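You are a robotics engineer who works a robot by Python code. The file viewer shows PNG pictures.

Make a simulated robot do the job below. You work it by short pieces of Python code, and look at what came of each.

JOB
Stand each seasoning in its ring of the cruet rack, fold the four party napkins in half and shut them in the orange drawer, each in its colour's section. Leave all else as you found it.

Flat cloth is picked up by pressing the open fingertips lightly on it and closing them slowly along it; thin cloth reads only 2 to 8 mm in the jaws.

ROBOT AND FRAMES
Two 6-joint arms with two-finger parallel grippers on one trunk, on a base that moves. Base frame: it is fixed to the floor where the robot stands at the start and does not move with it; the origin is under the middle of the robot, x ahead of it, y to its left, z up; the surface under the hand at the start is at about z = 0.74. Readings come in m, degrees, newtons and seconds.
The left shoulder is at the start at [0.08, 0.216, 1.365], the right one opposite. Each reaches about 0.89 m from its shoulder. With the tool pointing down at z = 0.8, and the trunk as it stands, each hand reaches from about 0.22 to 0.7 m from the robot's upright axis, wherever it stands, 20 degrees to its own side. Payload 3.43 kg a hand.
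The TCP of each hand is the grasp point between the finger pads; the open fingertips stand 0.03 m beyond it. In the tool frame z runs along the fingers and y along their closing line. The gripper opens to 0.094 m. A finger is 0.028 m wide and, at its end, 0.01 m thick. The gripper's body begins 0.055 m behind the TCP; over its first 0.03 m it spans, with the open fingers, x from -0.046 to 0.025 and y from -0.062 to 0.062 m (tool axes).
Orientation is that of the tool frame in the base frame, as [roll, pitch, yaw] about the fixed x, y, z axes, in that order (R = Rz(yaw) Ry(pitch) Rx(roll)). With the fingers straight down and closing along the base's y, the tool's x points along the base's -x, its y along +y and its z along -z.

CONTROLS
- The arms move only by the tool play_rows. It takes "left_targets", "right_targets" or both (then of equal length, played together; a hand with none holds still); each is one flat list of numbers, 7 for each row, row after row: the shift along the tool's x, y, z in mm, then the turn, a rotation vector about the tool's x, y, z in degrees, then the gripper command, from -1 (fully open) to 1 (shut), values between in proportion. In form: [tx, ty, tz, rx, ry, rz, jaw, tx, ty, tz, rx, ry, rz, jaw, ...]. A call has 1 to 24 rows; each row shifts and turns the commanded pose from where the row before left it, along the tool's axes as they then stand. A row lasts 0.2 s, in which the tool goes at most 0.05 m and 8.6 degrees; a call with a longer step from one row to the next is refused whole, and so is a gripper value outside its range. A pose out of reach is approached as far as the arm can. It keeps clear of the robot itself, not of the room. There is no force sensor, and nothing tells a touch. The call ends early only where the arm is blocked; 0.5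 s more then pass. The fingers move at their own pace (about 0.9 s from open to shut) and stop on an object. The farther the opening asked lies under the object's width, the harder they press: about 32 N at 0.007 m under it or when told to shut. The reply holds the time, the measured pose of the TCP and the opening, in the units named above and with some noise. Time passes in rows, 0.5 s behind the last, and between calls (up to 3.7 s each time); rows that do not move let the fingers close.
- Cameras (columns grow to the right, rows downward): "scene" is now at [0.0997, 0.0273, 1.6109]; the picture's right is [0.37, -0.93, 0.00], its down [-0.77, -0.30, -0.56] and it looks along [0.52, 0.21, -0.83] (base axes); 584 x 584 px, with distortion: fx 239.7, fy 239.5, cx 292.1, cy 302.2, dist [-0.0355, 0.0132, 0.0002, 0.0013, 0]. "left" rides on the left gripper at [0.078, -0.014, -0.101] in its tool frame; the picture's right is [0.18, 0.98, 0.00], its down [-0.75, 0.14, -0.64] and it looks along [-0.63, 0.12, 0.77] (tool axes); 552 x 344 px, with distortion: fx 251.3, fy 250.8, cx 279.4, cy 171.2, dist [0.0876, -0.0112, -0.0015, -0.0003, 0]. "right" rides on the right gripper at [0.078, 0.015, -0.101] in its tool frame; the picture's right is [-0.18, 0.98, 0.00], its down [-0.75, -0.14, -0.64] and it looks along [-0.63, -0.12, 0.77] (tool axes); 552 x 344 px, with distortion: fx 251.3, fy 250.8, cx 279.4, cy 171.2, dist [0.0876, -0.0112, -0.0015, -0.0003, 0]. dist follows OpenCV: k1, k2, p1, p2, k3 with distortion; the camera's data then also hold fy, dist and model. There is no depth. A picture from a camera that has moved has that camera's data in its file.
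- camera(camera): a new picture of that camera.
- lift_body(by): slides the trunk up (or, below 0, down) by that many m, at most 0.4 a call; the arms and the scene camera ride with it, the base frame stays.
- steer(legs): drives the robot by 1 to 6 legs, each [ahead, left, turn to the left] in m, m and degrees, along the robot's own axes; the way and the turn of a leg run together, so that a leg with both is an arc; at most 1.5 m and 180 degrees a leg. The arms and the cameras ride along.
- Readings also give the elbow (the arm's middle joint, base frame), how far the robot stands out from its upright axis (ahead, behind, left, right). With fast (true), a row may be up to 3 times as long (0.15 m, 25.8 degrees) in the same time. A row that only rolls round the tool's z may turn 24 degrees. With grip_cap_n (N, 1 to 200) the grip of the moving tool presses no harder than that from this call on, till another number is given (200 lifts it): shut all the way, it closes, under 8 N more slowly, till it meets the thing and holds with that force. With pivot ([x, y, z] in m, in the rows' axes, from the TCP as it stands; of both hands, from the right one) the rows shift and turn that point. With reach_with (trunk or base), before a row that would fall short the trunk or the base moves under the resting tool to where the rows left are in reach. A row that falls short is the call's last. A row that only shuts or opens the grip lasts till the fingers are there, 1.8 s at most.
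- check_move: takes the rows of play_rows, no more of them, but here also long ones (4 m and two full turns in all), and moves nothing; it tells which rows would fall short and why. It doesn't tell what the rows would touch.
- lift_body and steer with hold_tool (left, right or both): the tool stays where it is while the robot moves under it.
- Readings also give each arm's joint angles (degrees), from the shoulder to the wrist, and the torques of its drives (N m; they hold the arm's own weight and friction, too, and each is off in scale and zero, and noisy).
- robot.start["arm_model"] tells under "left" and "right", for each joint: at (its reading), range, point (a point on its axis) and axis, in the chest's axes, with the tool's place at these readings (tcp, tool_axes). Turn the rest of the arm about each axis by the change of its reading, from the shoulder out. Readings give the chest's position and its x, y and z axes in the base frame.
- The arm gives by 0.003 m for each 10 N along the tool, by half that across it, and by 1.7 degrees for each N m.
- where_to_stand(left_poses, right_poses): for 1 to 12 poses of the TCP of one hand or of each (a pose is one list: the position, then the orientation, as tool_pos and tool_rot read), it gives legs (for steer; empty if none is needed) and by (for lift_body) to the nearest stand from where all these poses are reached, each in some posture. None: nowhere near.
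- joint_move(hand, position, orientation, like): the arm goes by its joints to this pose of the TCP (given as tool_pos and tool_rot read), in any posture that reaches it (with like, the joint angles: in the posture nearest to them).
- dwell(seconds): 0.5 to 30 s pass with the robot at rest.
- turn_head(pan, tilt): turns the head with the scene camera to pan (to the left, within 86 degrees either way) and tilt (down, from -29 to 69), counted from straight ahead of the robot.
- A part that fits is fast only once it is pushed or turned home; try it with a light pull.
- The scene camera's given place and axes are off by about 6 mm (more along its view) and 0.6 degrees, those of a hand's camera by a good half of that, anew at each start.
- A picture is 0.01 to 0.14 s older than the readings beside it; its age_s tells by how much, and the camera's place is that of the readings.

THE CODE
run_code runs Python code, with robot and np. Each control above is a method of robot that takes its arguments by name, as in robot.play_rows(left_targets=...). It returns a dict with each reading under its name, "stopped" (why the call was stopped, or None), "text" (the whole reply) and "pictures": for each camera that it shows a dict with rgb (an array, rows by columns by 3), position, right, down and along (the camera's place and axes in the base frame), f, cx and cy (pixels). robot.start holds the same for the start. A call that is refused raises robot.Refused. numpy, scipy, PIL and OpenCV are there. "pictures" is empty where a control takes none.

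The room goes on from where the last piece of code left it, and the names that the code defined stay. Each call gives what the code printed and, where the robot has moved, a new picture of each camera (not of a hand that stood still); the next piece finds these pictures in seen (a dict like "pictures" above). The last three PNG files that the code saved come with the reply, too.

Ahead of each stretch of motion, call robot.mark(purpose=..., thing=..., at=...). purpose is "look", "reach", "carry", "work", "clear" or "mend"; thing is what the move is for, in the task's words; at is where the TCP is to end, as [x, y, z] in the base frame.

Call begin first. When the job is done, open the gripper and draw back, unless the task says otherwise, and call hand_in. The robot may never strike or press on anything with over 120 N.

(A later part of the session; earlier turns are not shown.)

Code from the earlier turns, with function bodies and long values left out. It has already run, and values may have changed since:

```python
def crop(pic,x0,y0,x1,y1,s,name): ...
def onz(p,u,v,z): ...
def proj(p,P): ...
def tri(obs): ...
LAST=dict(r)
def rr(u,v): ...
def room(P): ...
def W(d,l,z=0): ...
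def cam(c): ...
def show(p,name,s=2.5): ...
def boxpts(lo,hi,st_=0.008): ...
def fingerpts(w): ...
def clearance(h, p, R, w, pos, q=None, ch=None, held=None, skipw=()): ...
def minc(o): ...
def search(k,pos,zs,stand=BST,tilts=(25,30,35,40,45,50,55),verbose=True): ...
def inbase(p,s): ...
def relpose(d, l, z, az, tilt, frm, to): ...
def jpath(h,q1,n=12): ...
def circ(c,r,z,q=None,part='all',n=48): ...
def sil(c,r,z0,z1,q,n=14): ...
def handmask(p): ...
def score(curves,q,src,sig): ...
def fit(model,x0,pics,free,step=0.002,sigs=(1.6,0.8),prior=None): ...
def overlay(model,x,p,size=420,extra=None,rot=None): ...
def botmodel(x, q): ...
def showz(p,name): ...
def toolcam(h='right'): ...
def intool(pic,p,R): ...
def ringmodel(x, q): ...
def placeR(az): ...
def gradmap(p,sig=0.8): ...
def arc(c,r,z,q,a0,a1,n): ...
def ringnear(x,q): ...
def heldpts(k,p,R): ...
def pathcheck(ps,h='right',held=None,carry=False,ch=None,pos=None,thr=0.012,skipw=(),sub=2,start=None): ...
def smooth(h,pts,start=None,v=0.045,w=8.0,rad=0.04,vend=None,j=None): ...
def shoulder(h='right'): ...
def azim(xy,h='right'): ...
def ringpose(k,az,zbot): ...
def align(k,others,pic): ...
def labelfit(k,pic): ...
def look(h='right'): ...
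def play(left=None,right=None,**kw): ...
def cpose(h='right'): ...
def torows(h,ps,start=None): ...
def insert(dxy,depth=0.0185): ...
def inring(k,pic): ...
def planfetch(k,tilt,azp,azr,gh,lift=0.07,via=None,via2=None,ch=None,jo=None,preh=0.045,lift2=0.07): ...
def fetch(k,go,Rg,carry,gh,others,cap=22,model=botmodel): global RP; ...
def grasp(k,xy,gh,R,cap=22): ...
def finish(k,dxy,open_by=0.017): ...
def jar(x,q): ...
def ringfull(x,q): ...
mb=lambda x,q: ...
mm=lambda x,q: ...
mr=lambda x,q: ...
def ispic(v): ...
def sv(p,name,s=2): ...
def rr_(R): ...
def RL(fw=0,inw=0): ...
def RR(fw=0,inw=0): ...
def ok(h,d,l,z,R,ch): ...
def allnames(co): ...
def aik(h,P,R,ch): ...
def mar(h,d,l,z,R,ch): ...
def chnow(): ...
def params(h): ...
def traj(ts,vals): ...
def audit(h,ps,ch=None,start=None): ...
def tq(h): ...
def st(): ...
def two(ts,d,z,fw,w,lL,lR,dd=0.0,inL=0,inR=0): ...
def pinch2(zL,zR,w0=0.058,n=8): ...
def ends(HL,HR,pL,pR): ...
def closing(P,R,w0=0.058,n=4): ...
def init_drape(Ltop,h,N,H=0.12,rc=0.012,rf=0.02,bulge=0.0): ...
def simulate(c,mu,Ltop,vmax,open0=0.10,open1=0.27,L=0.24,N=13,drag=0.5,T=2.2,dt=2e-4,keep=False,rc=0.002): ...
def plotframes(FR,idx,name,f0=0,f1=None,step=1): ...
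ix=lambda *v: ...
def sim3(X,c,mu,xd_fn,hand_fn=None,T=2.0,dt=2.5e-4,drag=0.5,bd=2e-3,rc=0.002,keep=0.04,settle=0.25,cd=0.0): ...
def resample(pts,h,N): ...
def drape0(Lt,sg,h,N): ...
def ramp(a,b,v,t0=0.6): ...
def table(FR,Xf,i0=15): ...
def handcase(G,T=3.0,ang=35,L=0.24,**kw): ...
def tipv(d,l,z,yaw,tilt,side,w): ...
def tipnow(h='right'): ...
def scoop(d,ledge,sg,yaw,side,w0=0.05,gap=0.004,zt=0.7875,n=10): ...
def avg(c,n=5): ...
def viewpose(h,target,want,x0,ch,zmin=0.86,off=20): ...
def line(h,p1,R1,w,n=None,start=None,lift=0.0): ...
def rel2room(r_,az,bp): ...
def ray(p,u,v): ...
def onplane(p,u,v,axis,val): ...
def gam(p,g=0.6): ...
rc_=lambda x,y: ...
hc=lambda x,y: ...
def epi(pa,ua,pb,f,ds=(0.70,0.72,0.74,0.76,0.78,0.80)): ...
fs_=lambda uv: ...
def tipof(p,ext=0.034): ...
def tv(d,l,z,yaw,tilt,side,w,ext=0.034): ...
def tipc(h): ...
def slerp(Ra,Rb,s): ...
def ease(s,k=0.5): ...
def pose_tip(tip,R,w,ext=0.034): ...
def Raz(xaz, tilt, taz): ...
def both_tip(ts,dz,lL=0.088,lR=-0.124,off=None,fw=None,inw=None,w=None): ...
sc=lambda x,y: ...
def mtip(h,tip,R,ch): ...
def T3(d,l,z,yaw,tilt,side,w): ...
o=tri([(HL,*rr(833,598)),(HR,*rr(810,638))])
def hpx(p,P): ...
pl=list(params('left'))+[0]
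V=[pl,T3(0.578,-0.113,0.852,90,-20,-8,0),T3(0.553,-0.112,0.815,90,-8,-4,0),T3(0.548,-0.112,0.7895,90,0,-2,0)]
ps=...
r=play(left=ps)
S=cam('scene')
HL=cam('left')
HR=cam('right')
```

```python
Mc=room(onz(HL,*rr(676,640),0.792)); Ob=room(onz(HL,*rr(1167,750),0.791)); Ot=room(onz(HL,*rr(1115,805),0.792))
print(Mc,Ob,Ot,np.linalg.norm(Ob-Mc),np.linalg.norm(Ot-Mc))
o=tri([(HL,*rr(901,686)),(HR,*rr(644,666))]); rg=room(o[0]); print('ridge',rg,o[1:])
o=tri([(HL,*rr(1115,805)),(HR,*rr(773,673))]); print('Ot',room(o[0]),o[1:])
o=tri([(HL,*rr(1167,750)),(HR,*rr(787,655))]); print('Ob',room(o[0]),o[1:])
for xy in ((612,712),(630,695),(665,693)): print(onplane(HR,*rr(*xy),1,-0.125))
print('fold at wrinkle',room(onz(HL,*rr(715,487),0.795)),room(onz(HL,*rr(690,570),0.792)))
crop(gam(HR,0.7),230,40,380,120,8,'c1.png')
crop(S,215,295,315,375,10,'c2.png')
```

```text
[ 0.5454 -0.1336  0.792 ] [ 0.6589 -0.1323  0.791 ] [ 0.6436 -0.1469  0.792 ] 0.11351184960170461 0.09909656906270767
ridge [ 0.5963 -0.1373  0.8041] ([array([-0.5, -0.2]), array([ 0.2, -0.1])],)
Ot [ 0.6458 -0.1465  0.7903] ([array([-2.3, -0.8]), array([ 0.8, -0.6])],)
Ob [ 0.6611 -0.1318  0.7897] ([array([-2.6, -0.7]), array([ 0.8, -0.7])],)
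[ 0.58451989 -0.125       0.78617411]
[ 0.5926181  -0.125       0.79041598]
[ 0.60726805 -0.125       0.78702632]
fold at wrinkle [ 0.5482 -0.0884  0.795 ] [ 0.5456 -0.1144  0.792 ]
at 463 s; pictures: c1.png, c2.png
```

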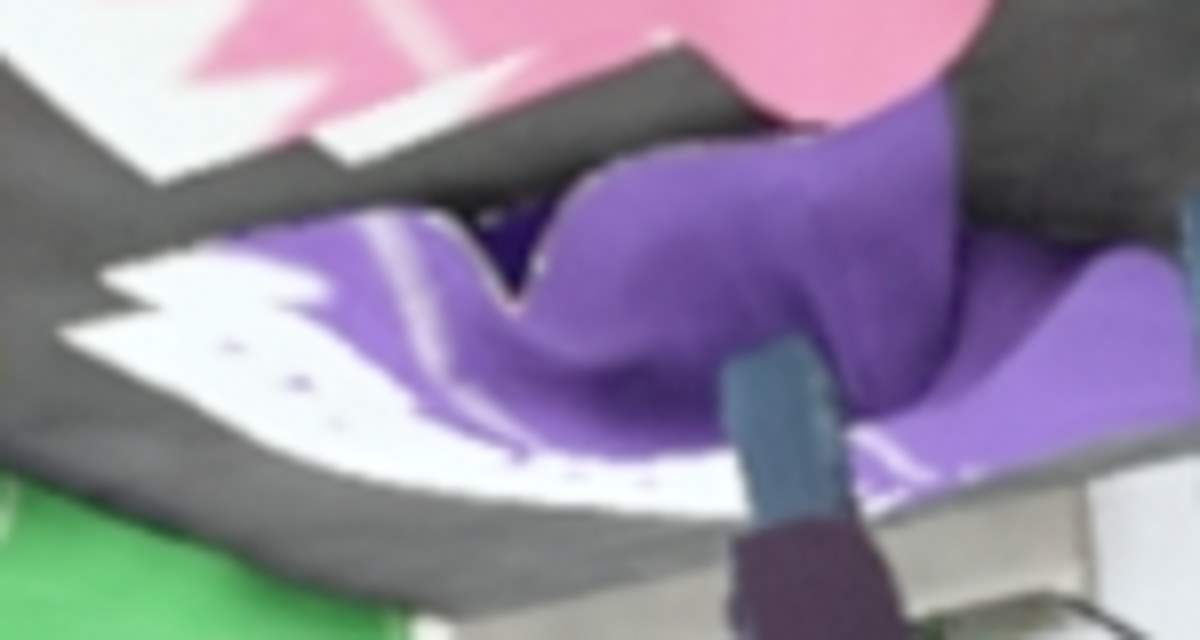

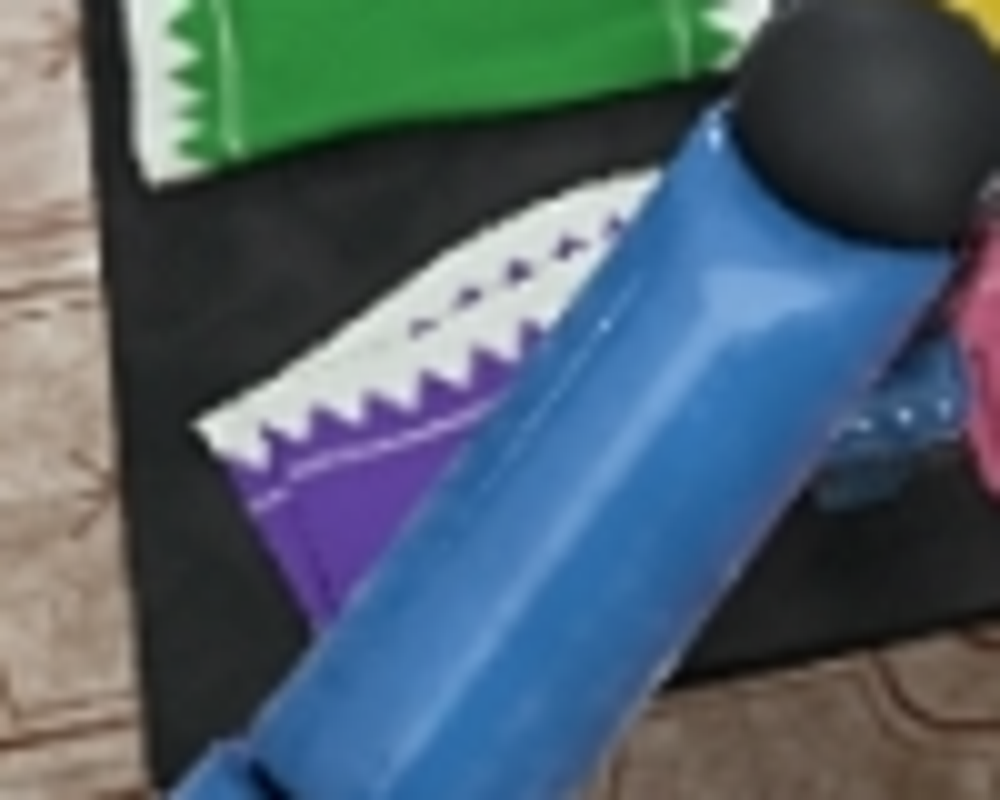

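```python
pl=list(params('left'))+[0.042]
x0=0.5455+0.019-0.025
V=[pl,T3(x0,-0.116,0.802,90,0,-2,0.05),T3(x0,-0.116,0.7895,90,0,-1,0.05),T3(x0,-0.116,0.7895,90,0,-1,0.05),T3(x0+0.04,-0.117,0.7895,90,0,-1,0.05)]
ps=traj([0,2,3,4,8],V); audit('left',ps)
robot.mark(purpose='work',thing='purple napkin',at=list(ps[-1][0]))
r=play(left=ps); print(r['bad'], st())
S=cam('scene'); HL=cam('left'); HR=cam('right')
show(gam(HL,0.8),'hl.png'); show(gam(HR,0.75),'hr.png')
```

```text
left 8 rows; step 0.016 m 1.0 deg; margin (11.0, 'q6', 0) end q [ -33.   13.    0.   88.   -1. -100.  135.]
False l z 0.8216 w 0.0492 tq [11.8   5.61  0.38] | r z 0.8877 w 0.0497 tq [11.51  5.97  0.08]
at 465 s; pictures: scene, left, hl.png, hr.png
```

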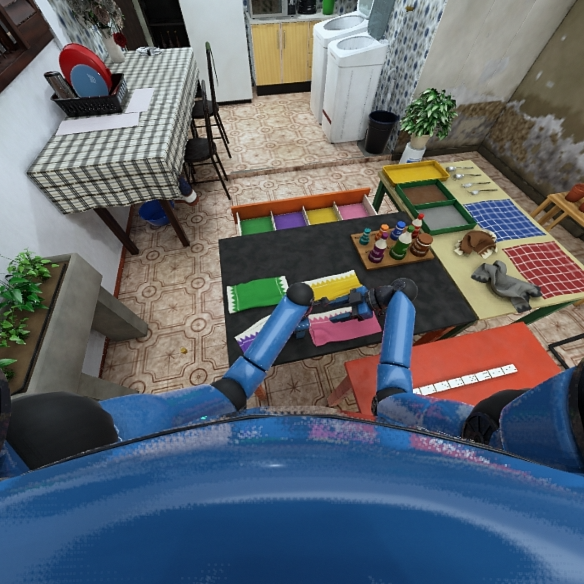

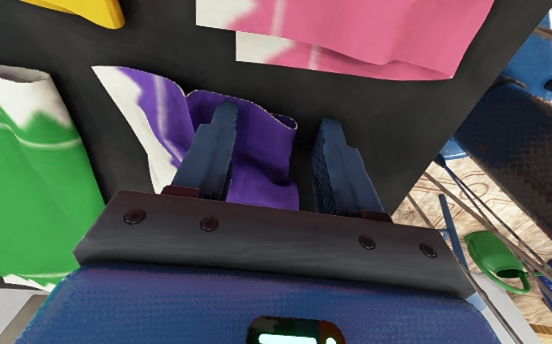

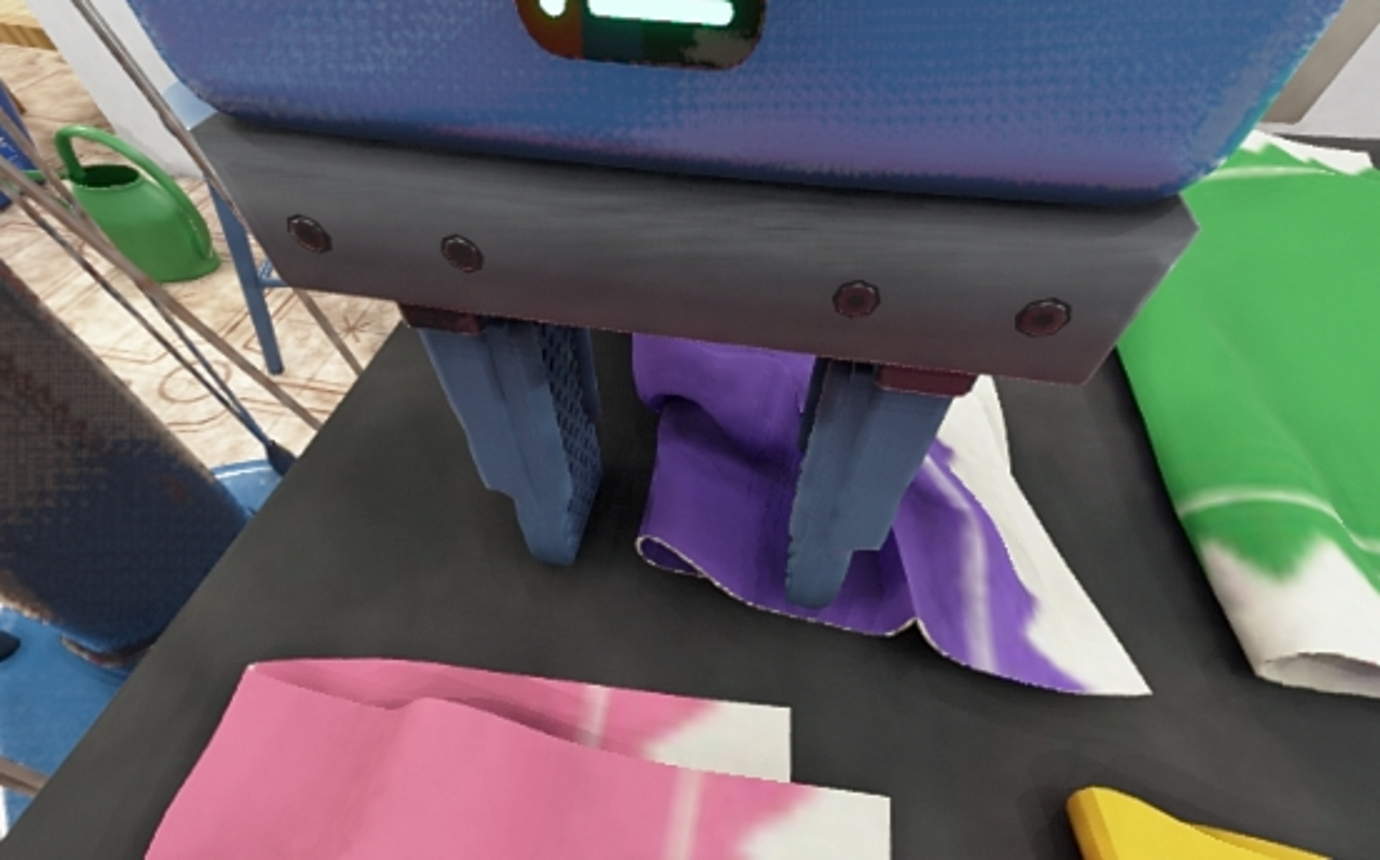

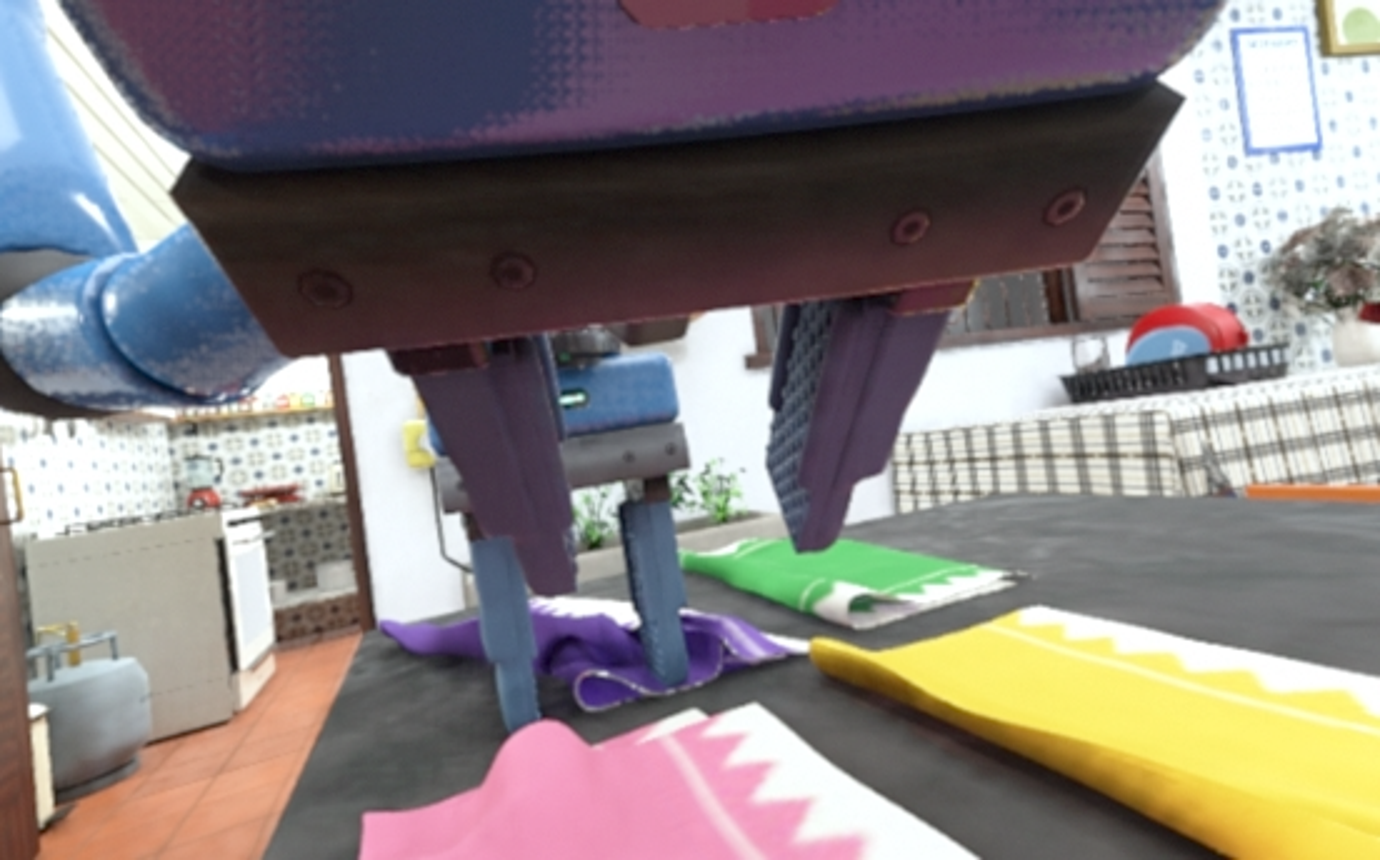

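```python
xf=x0+0.04+0.025
pl=list(params('left'))+[0.05]
V=[pl,T3(xf-0.02,-0.117,0.7895+0.0022,90,0,5,0.04),T3(xf-0.001,-0.117,0.790,90,0,4,0.0)]
ps=traj([0,1,5],V); ps+=[ps[-1]]
r=play(left=ps); print(r['bad'], st())
HL0=cam('left'); show(gam(HL0,0.8),'c2.png')
pl=list(params('left'))+[0]
V=[pl,T3(0.603,-0.120,0.83,90,-12,0,0),T3(0.603,-0.126,0.865,90,-22,-5,0),T3(0.605,-0.130,0.888,90,-29,-8,0)]
ps=traj([0,2,4,6],V); audit('left',ps)
robot.mark(purpose='carry',thing='purple napkin',at=list(ps[-1][0]))
if LAST['left']['opening']>0.0015 if 'opening' in LAST.get('left',{}) else True:
    r=play(left=ps); print(r['bad'], st())
S=cam('scene'); HL=cam('left'); HR=cam('right')
show(gam(HL,0.8),'hl.png'); show(gam(HR,0.75),'hr.png')
```

```text
False l z 0.8224 w 0.0000 tq [13.35  4.91 -0.28] | r z 0.8878 w 0.0497 tq [11.5   6.25  0.1 ]
left 6 rows; step 0.021 m 6.5 deg; margin (13.8, 'q6', 0) end q [-22.   5.   0. 111.  19. -92. 127.]
False l z 0.9142 w 0.0000 tq [11.09  7.52  0.6 ] | r z 0.8877 w 0.0497 tq [11.1   6.16  0.13]
at 468 s; pictures: scene, left, c2.png, hl.png, hr.png
```

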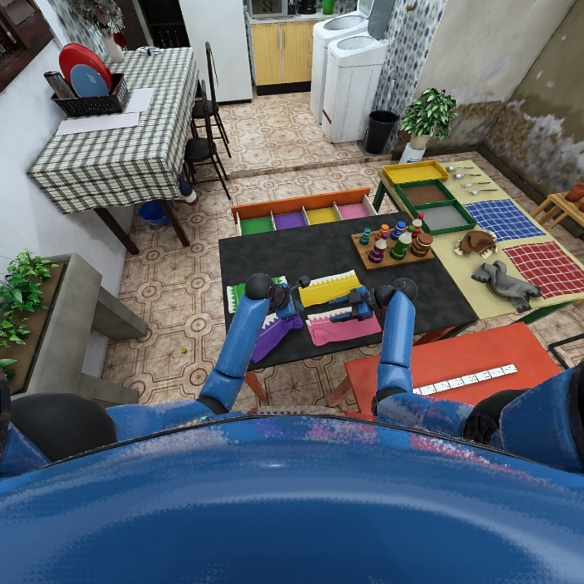

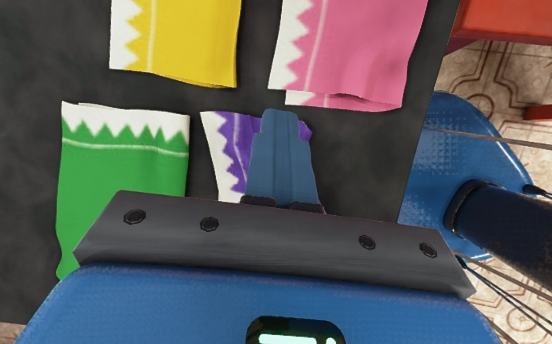

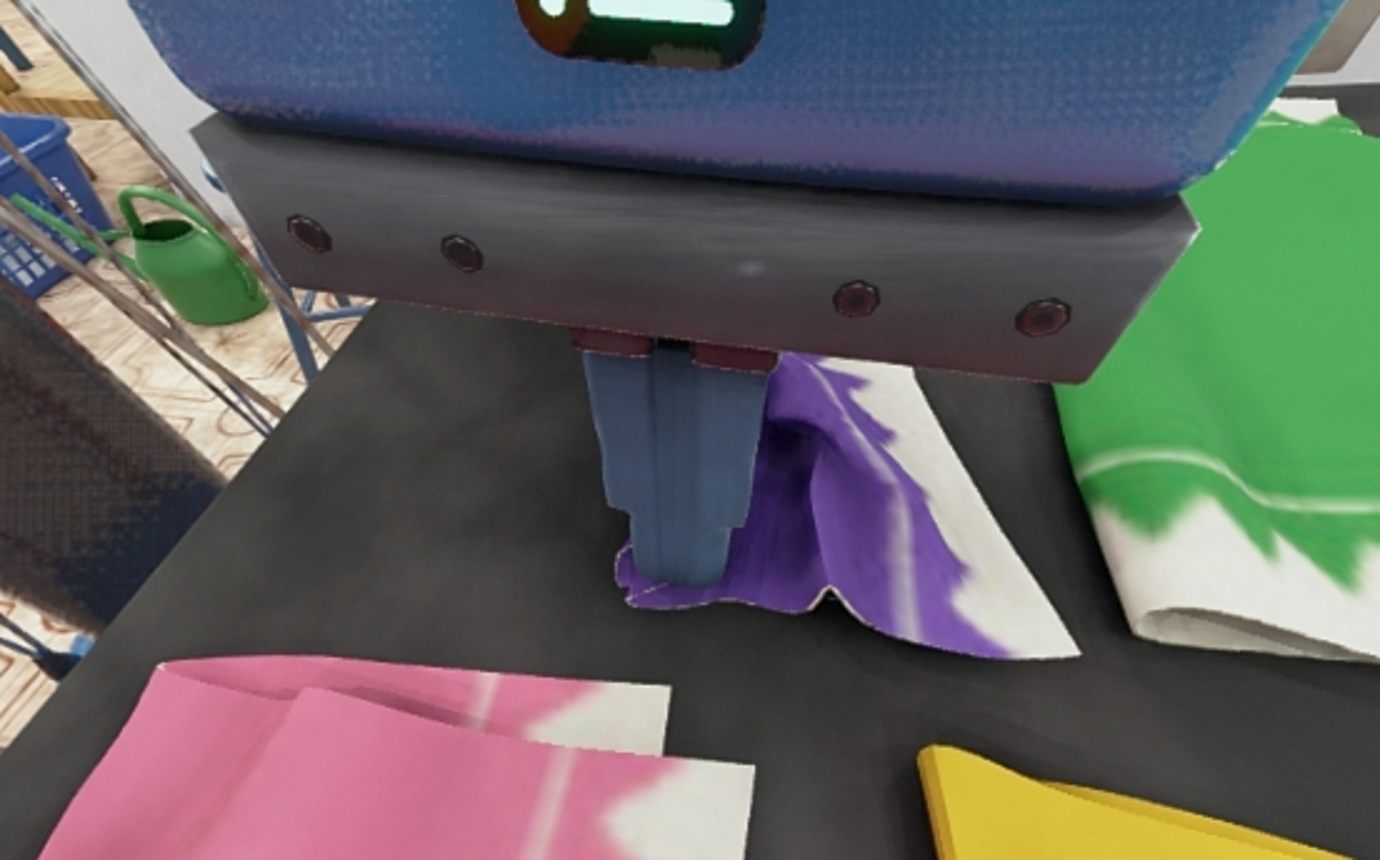

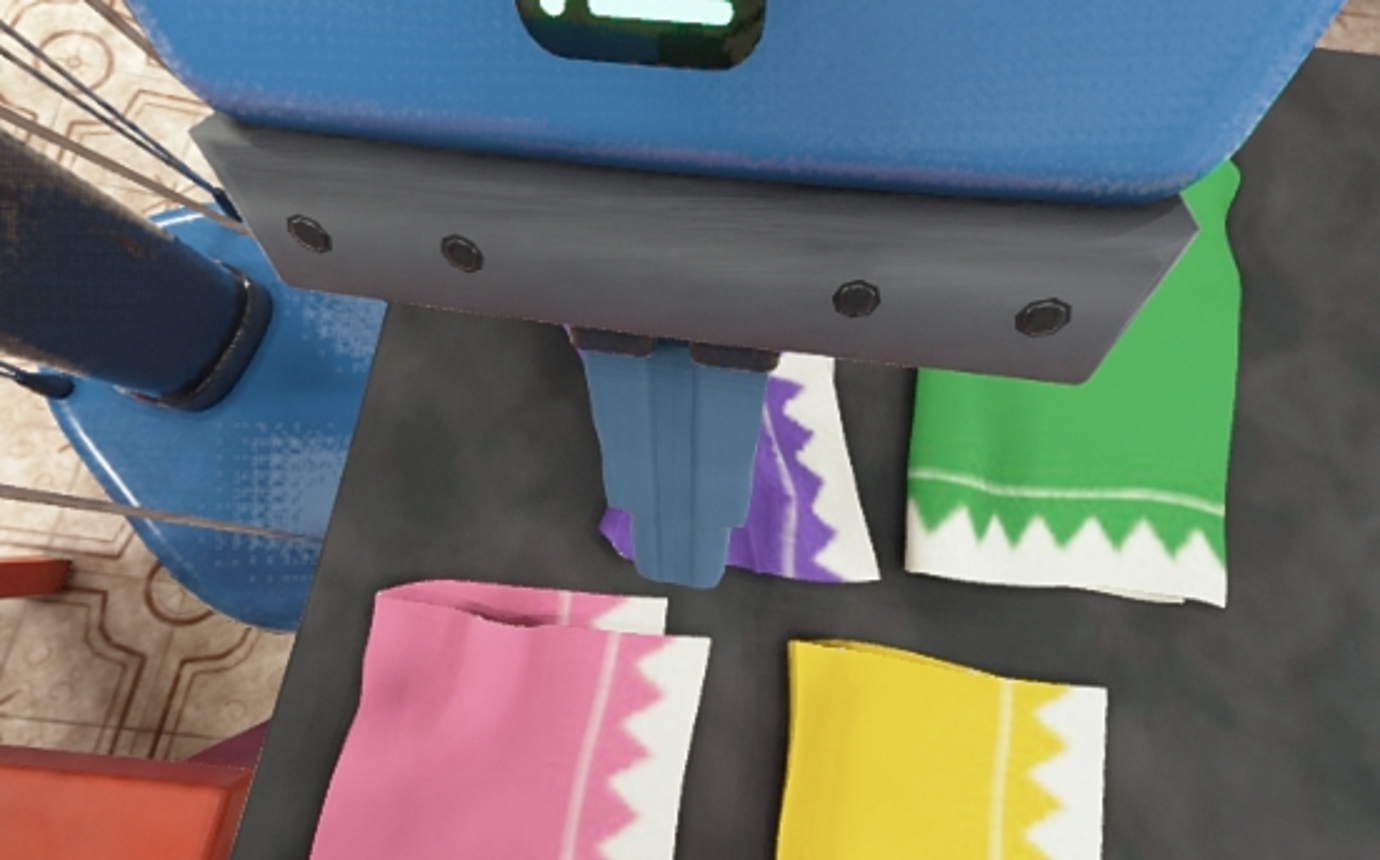

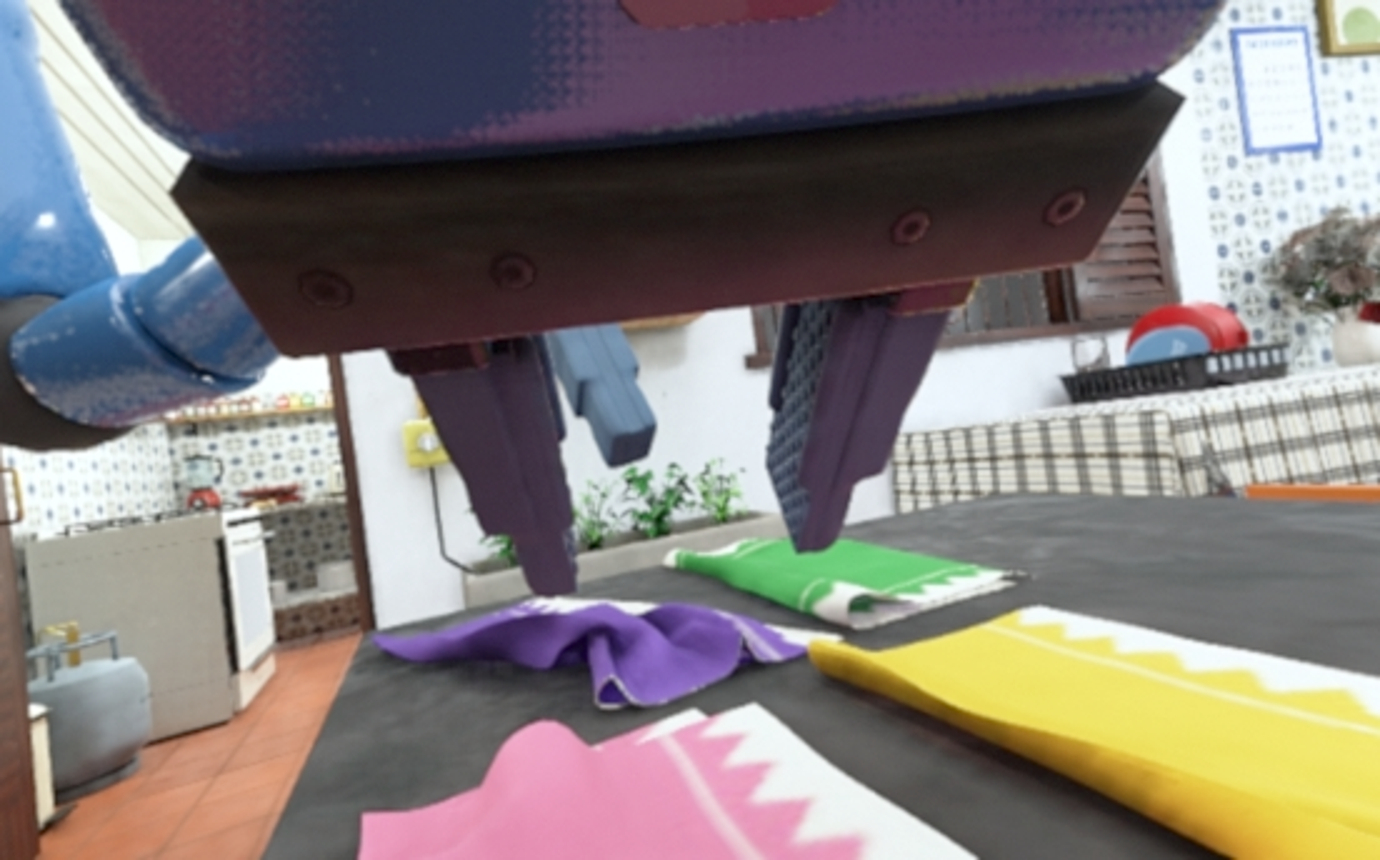

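```python
for xy in ((597,707),(635,705),(700,690),(738,665)): print(xy,room(onz(HR,*rr(*xy),0.7905)))
print('ridge',onplane(HR,*rr(610,678),1,-0.132))
pl=list(params('left'))+[0]
V=[pl,T3(0.604,-0.120,0.85,90,-14,-3,0.035),T3(0.603,-0.116,0.822,90,0,0,0.046)]
ps=traj([0,3,6],V); audit('left',ps)
robot.mark(purpose='mend',thing='purple napkin',at=list(ps[-1][0]))
r=play(left=ps); print(r['bad'], st())
S=cam('scene'); HL=cam('left'); HR=cam('right')
show(gam(HL,0.8),'hl.png'); show(gam(HR,0.75),'hr.png')
print({k:type(v) for k,v in r.items()})
```

```text
(597, 707) [ 0.5787 -0.1275  0.7905]
(635, 705) [ 0.5914 -0.1367  0.7905]
(700, 690) [ 0.6168 -0.1416  0.7905]
(738, 665) [ 0.6402 -0.1288  0.7905]
ridge [ 0.58423866 -0.132       0.80130687]
left 6 rows; step 0.013 m 5.5 deg; margin (9.6, 'q6', 5) end q [ -31.   16.    0.   89.   -0. -105.  133.]
False l z 0.8510 w 0.0492 tq [15.6   6.71  0.15] | r z 0.8876 w 0.0497 tq [11.54  6.09  0.11]
{'stopped': <class 'NoneType'>, 'text': <class 'str'>, 't': <class 'float'>, 'left_tool_pos': <class 'list'>, 'left_tool_rot': <class 'list'>, 'left_gripper_width': <class 'float'>, 'left_joint angles': <class 'list'>, 'left_joint torques': <class 'list'>, 'left_elbow': <class 'list'>, 'right_tool_pos': <class 'list'>, 'right_tool_rot': <class 'list'>, 'right_gripper_width': <class 'float'>, 'right_joint angles': <class 'list'>, 'right_joint torques': <class 'list'>, 'right_elbow': <class 'list'>, "left joints allow a turn about the tool's z of": <class 'list'>, 'trunk travel left (down, up)': <class 'list'>, 'robot x, y, heading': <class 'list'>, 'stands out': <class 'list'>, 'chest position': <class 'list'>, 'chest axes': <class 'list'>, 'head pan, tilt': <class 'list'>, 'pictures': <class 'dict'>, 'bad': <class 'bool'>}
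at 471 s; pictures: scene, left, hl.png, hr.png
```

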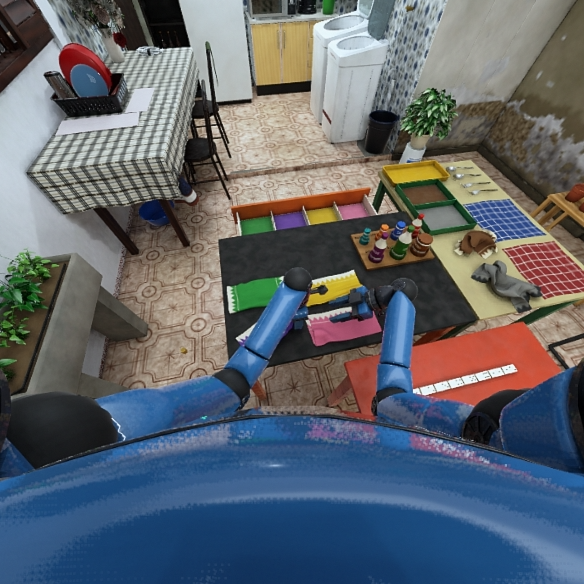

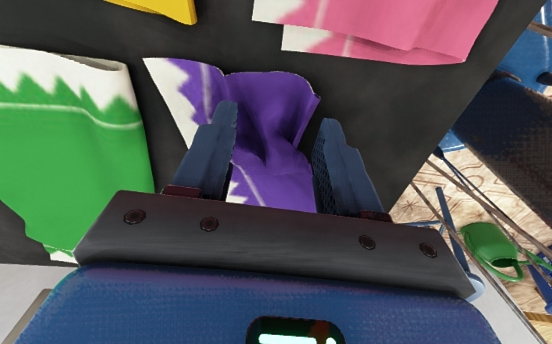

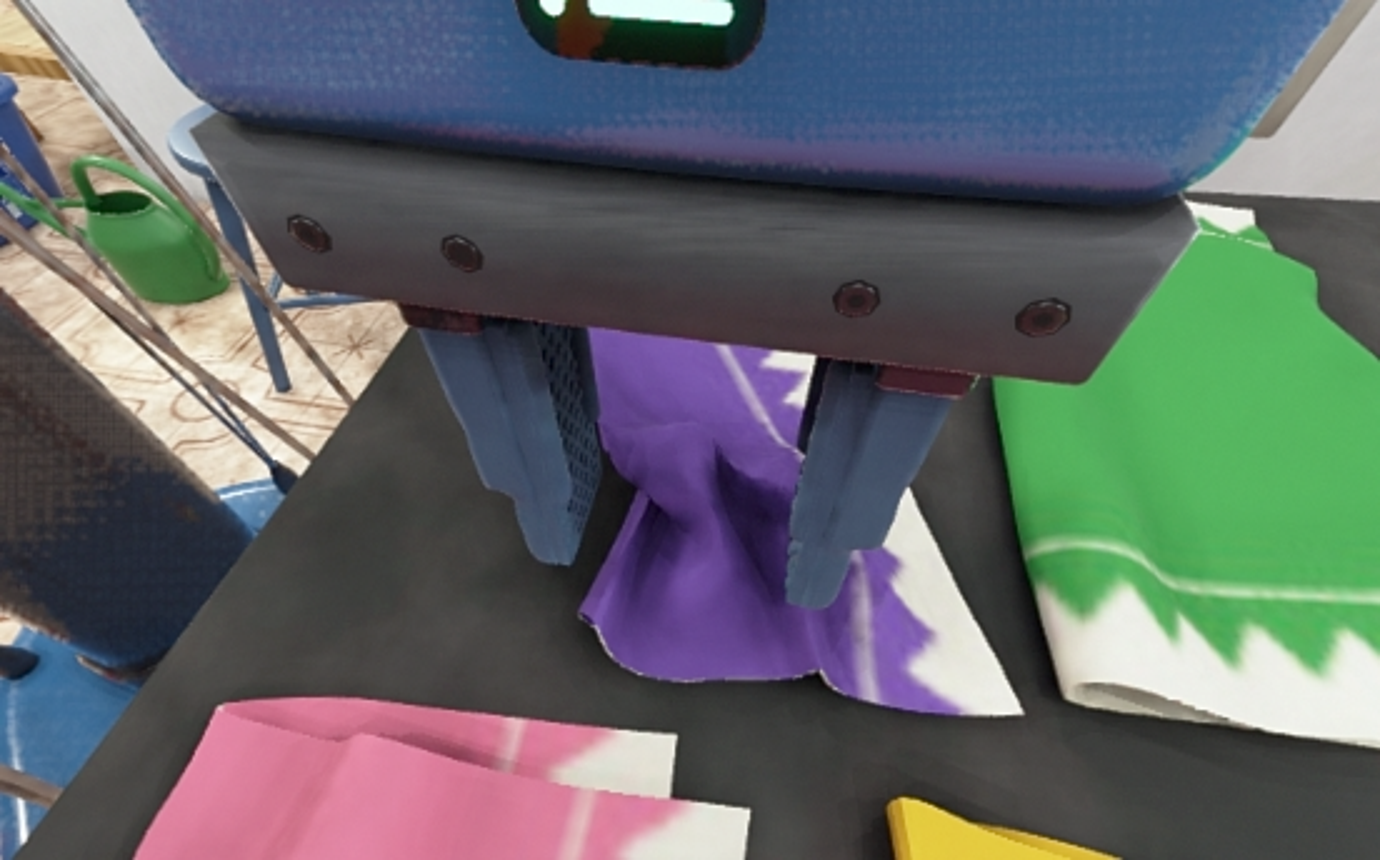

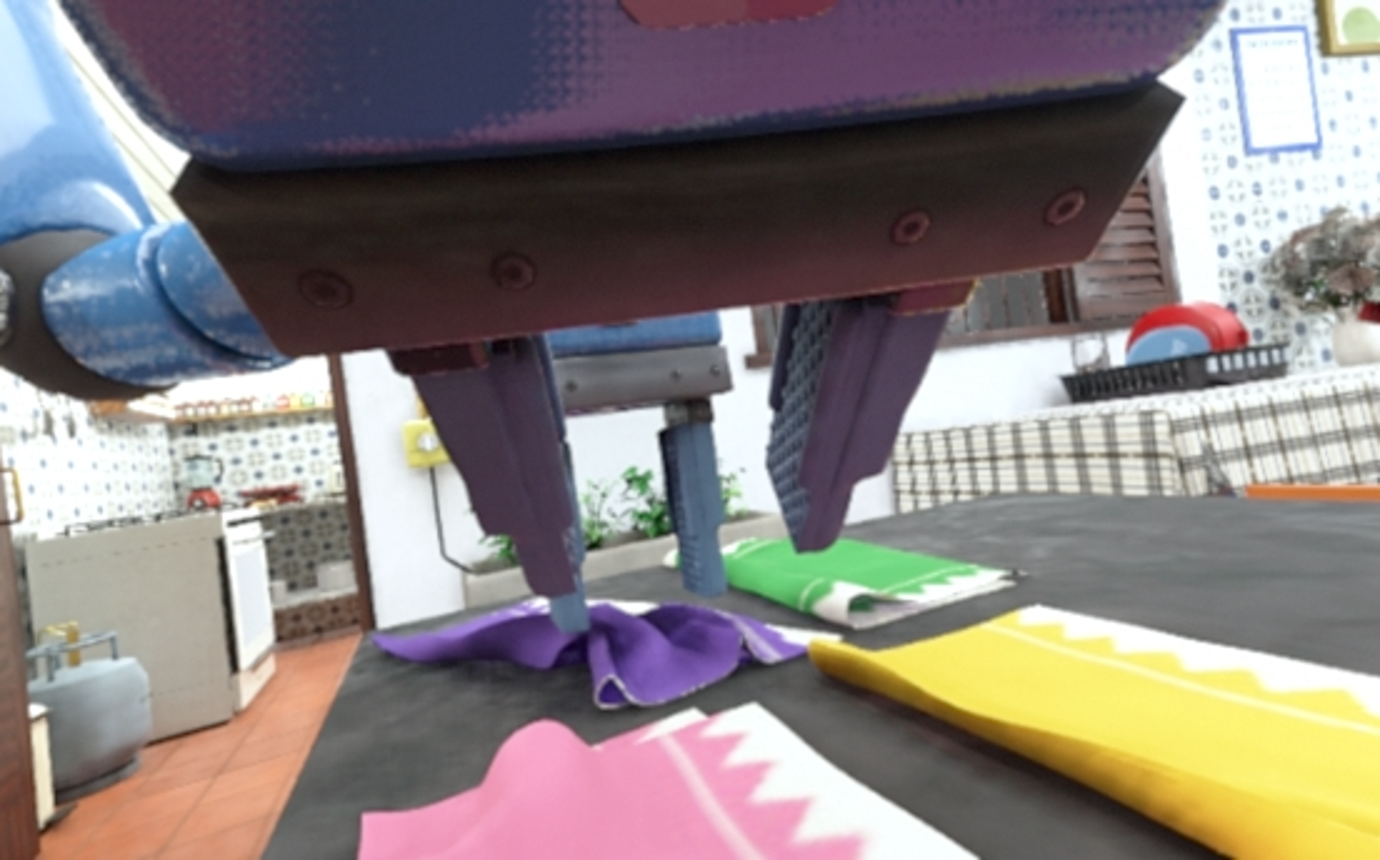

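```python
pts=[room(onz(HL,*rr(1024,714),0.793)),room(onz(HL,*rr(878,703),0.792))]
o=tri([(HL,*rr(821,670)),(HR,*rr(743,645))]); print('ridge2',room(o[0]),o[1:]); pts.append(room(o[0]))
pts+=[room(onz(HL,*rr(*xy),0.792)) for xy in ((770,680),(690,681),(635,672))]
o=tri([(HL,*rr(588,619)),(HR,*rr(610,678))]); print('ridge1',room(o[0]),o[1:]); pts.append(room(o[0]))
pts.append(np.array([0.5787,-0.1275,0.7905]))
s=0
for a,b in zip(pts[:-1],pts[1:]):
    s+=np.linalg.norm(a-b); print(np.round(b,4),round(s,4))
print(pts[0], room(onz(HL,*rr(640,492),0.797)), r['trunk travel left (down, up)'])
```

```text
ridge2 [ 0.6391 -0.1393  0.8016] ([array([0.1, 0.1]), array([-0.1,  0. ])],)
ridge1 [ 0.5822 -0.1388  0.8038] ([array([-0.6, -0.5]), array([0.5, 0.1])],)
[ 0.6544 -0.1407  0.792 ] 0.0333
[ 0.6391 -0.1393  0.8016] 0.0514
[ 0.6282 -0.1406  0.792 ] 0.066
[ 0.6086 -0.1446  0.792 ] 0.086
[ 0.5946 -0.145   0.792 ] 0.1
[ 0.5822 -0.1388  0.8038] 0.1182
[ 0.5787 -0.1275  0.7905] 0.136
[ 0.6874 -0.1364  0.793 ] [ 0.5845 -0.0948  0.797 ] [-0.678, 0.162]
at 471 s; pictures: none, as the robot has not moved
```

```python
pl=list(params('left'))+[0.046]
V=[pl,T3(0.586,-0.119,0.812,90,0,-4,0.029),T3(0.586,-0.119,0.789,90,0,-4,0.029),T3(0.586,-0.119,0.789,90,0,-4,0.029),T3(0.584,-0.119,0.7885,90,0,-3,0.0)]
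ps=traj([0,3,5,6,9],V); ps+=[ps[-1]]
robot.mark(purpose='reach',thing='purple napkin',at=list(ps[-1][0]))
r=play(left=ps); print(r['bad'], st())
HL0=cam('left'); show(gam(HL0,0.8),'c2.png')
if r['left_gripper_width']>0.0015:
    pl=list(params('left'))+[0]
    V=[pl,T3(0.588,-0.122,0.83,90,-12,-3,0),T3(0.596,-0.127,0.868,90,-22,-6,0),T3(0.606,-0.131,0.890,90,-29,-8,0)]
    ps=traj([0,2,4,6],V); audit('left',ps)
    robot.mark(purpose='carry',thing='purple napkin',at=list(ps[-1][0]))
    r=play(left=ps); print(r['bad'], st())
S=cam('scene'); HL=cam('left'); HR=cam('right')
show(gam(HL,0.8),'hl.png'); show(gam(HR,0.75),'hr.png')
```

```text
False l z 0.8214 w 0.0060 tq [12.28  4.3   0.73] | r z 0.8869 w 0.0497 tq [11.4   5.92  0.14]
left 6 rows; step 0.021 m 6.3 deg; margin (16.5, 'q6', 0) end q [-22.   5.   0. 110.  19. -92. 127.]
False l z 0.9155 w 0.0019 tq [11.03  6.75  0.64] | r z 0.8868 w 0.0497 tq [11.25  6.16  0.12]
at 475 s; pictures: scene, left, c2.png, hl.png, hr.png
```

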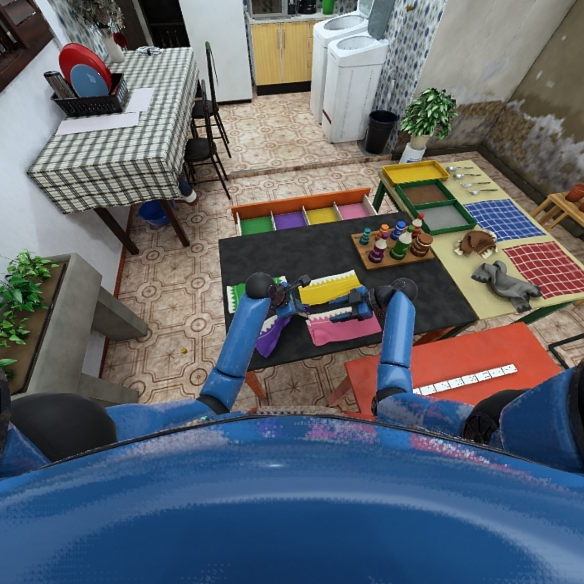

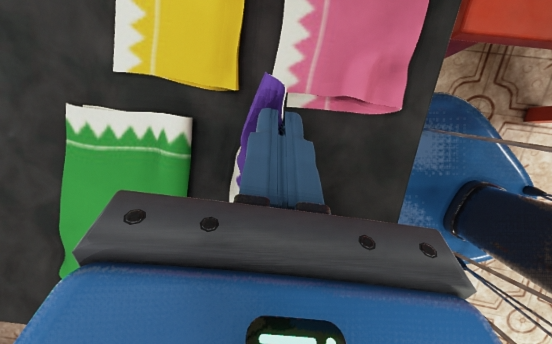

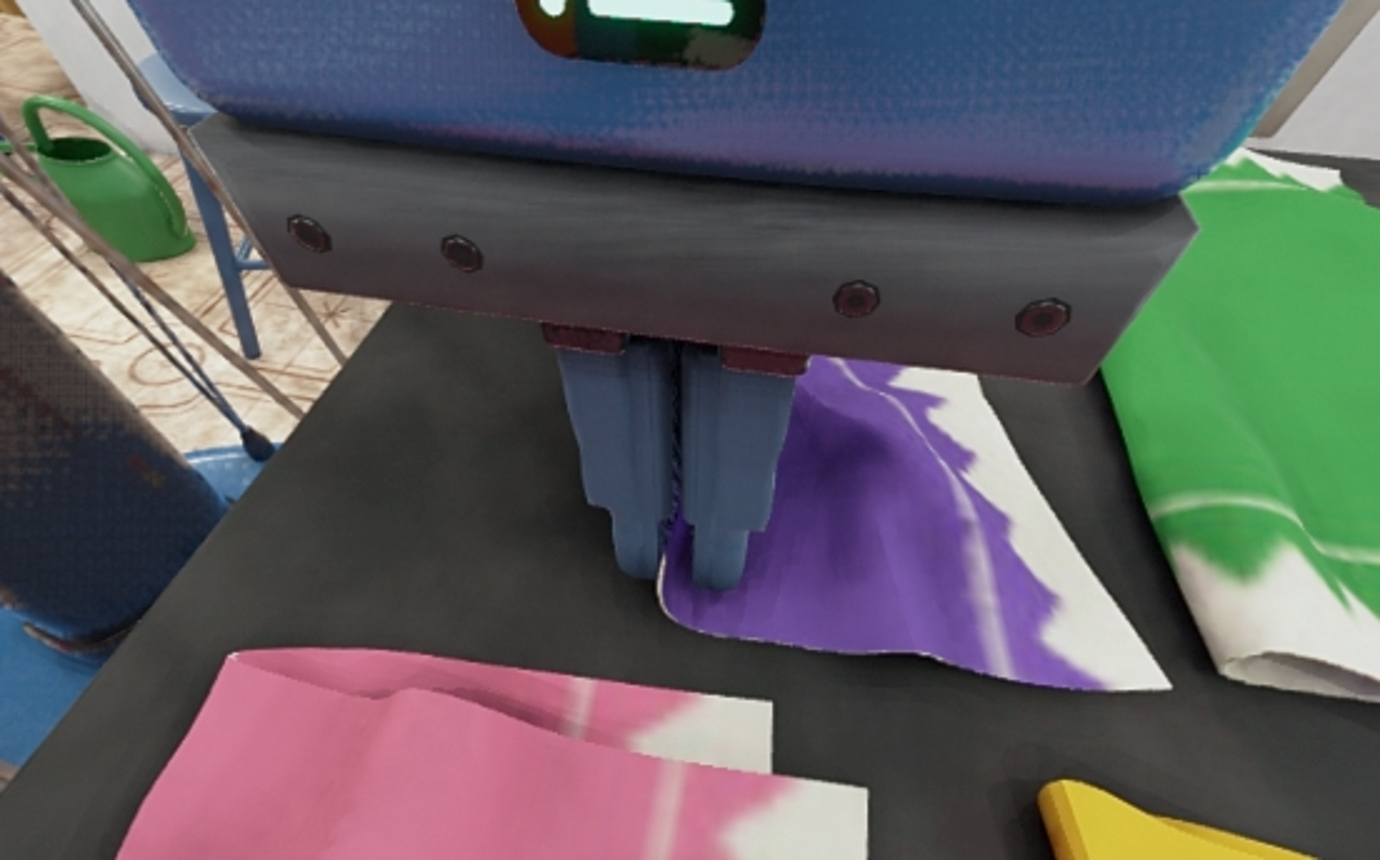

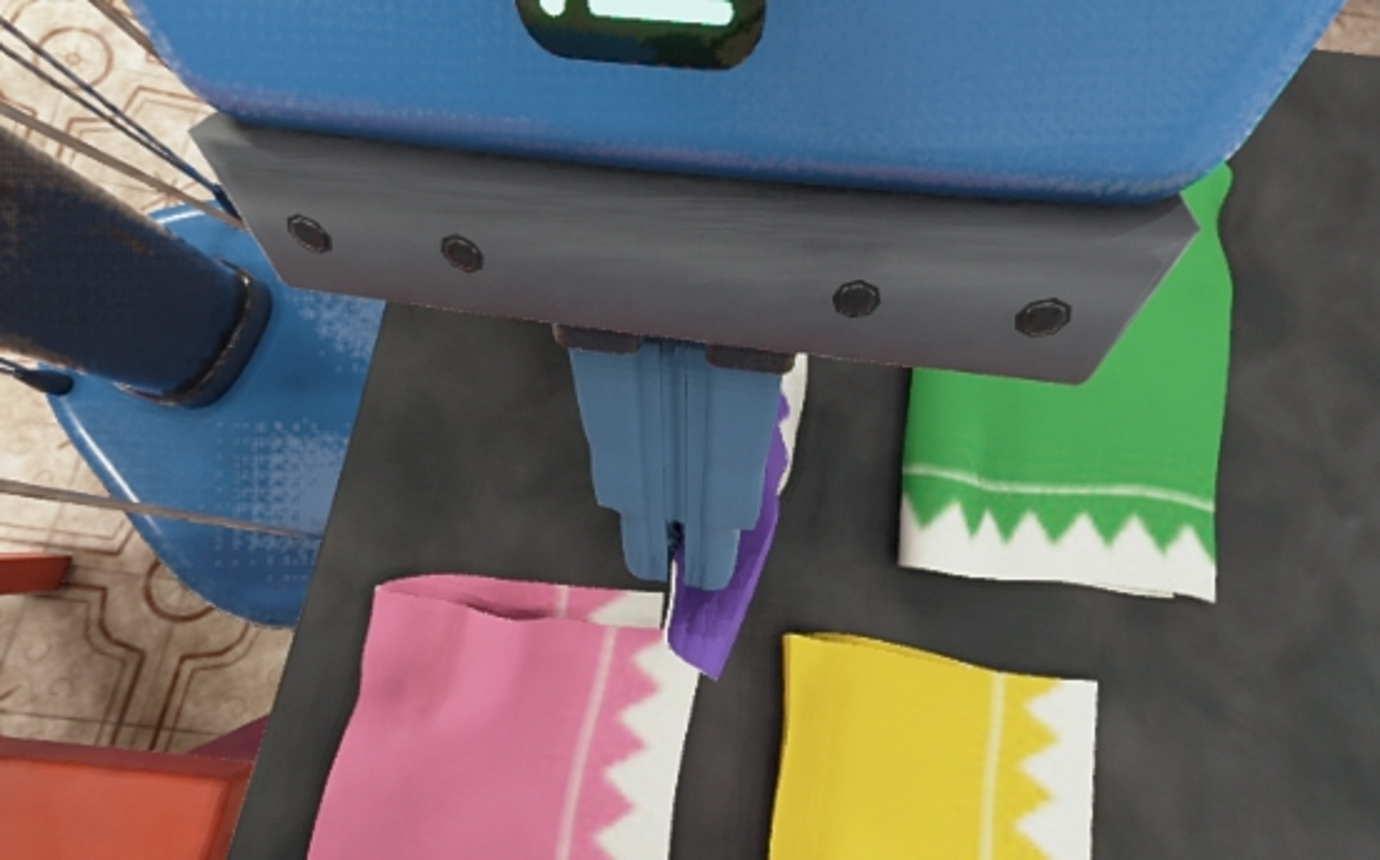

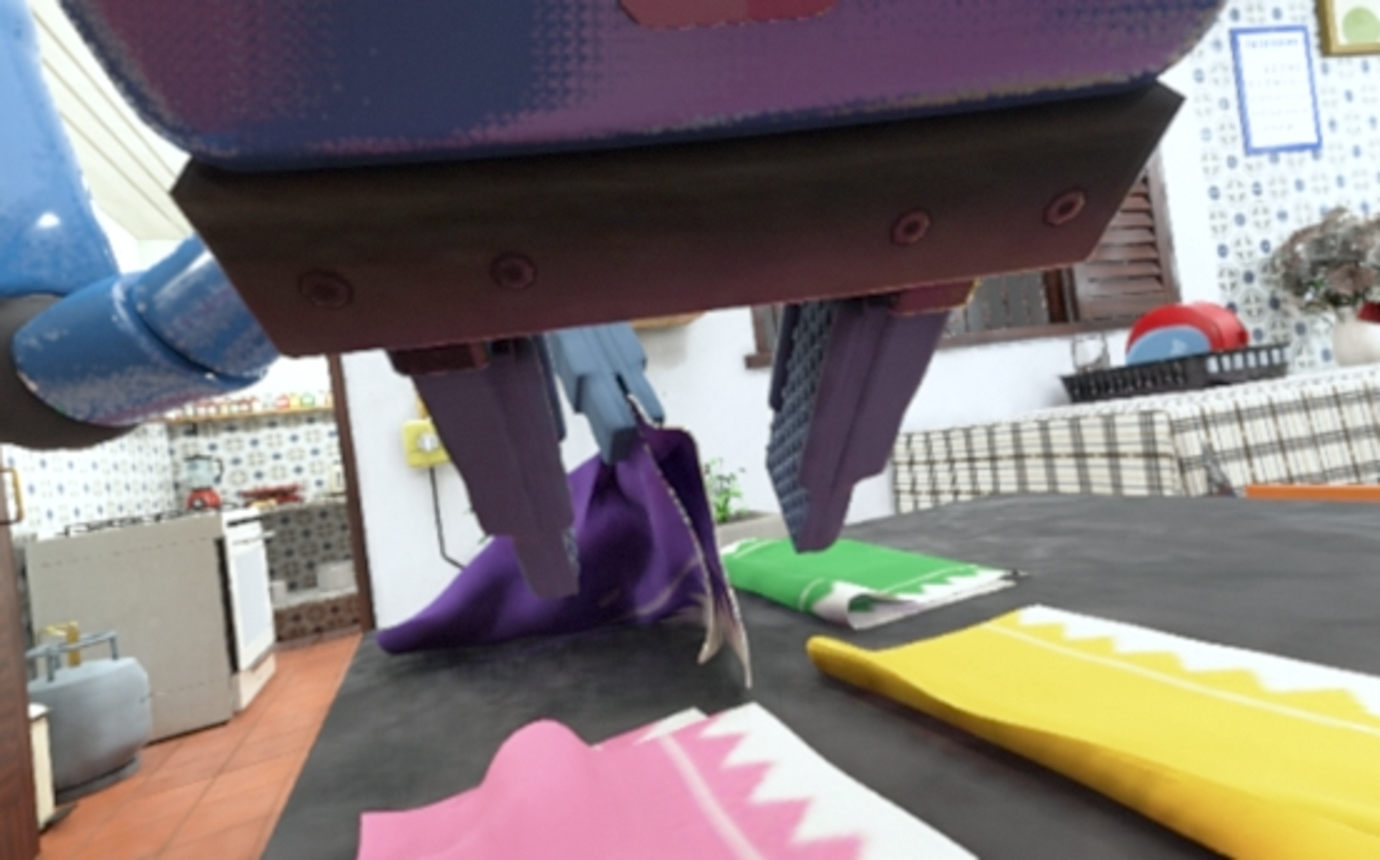

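```python
S=avg('scene',5); HR=avg('right',3)
crop(S,260,295,330,355,14,'c2.png')
crop(gam(HR,0.65),220,55,330,200,7,'c1.png')
o=tri([(HL,*rr(717,680)),(HR,*rr(691,433))]); print('bump',room(o[0]),o[1:])
o=tri([(HL,*rr(670,645)),(HR,*rr(655,428))]); print('exit',room(o[0]),o[1:])
for nm,xy in (('topC',(750,688)),('top mid',(712,520)),('botC',(699,662)),('bot mid',(685,520)),('bot 2',(705,575))):
    print(nm)
    for l in (-0.165,-0.15,-0.135,-0.12):
        P=onplane(HR,*rr(*xy),1,l); uv=np.ravel(proj(S,W(*P))); print('   ',np.round(P,3),hpx(HL,P),np.round([(uv[0]-260+.5)*14,(uv[1]-295+.5)*14]))
print(tipnow('left'))
```

```text
bump [ 0.619  -0.166   0.8906] ([array([0.6, 0.4]), array([-0.4,  0.2])],)
exit [ 0.6072 -0.1598  0.8943] ([array([0., 0.]), array([-0.,  0.])],)
topC
    [ 0.627 -0.165  0.795] [710. 625.] [657. 272.]
    [ 0.634 -0.15   0.789] [732. 586.] [595. 271.]
    [ 0.641 -0.135  0.782] [751. 550.] [533. 270.]
    [ 0.648 -0.12   0.776] [770. 517.] [473. 270.]
top mid
    [ 0.622 -0.165  0.858] [714. 651.] [676. 174.]
    [ 0.629 -0.15   0.856] [743. 599.] [611. 167.]
    [ 0.635 -0.135  0.854] [771. 551.] [545. 160.]
    [ 0.642 -0.12   0.851] [797. 506.] [480. 153.]
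botC
    [ 0.609 -0.165  0.809] [664. 621.] [678. 308.]
    [ 0.615 -0.15   0.804] [685. 580.] [615. 310.]
    [ 0.62  -0.135  0.798] [705. 542.] [553. 312.]
    [ 0.626 -0.12   0.793] [724. 506.] [492. 313.]
bot mid
    [ 0.612 -0.165  0.86 ] [678. 646.] [688. 207.]
    [ 0.617 -0.15   0.858] [706. 593.] [622. 202.]
    [ 0.623 -0.135  0.856] [732. 544.] [557. 197.]
    [ 0.629 -0.12   0.854] [757. 498.] [492. 192.]
bot 2
    [ 0.616 -0.165  0.839] [689. 637.] [678. 231.]
    [ 0.622 -0.15   0.835] [714. 590.] [613. 227.]
    [ 0.629 -0.135  0.832] [738. 546.] [549. 224.]
    [ 0.635 -0.12   0.828] [761. 505.] [486. 221.]
[ 0.6074 -0.1326  0.8895]
at 476 s; pictures: c2.png, c1.png
```

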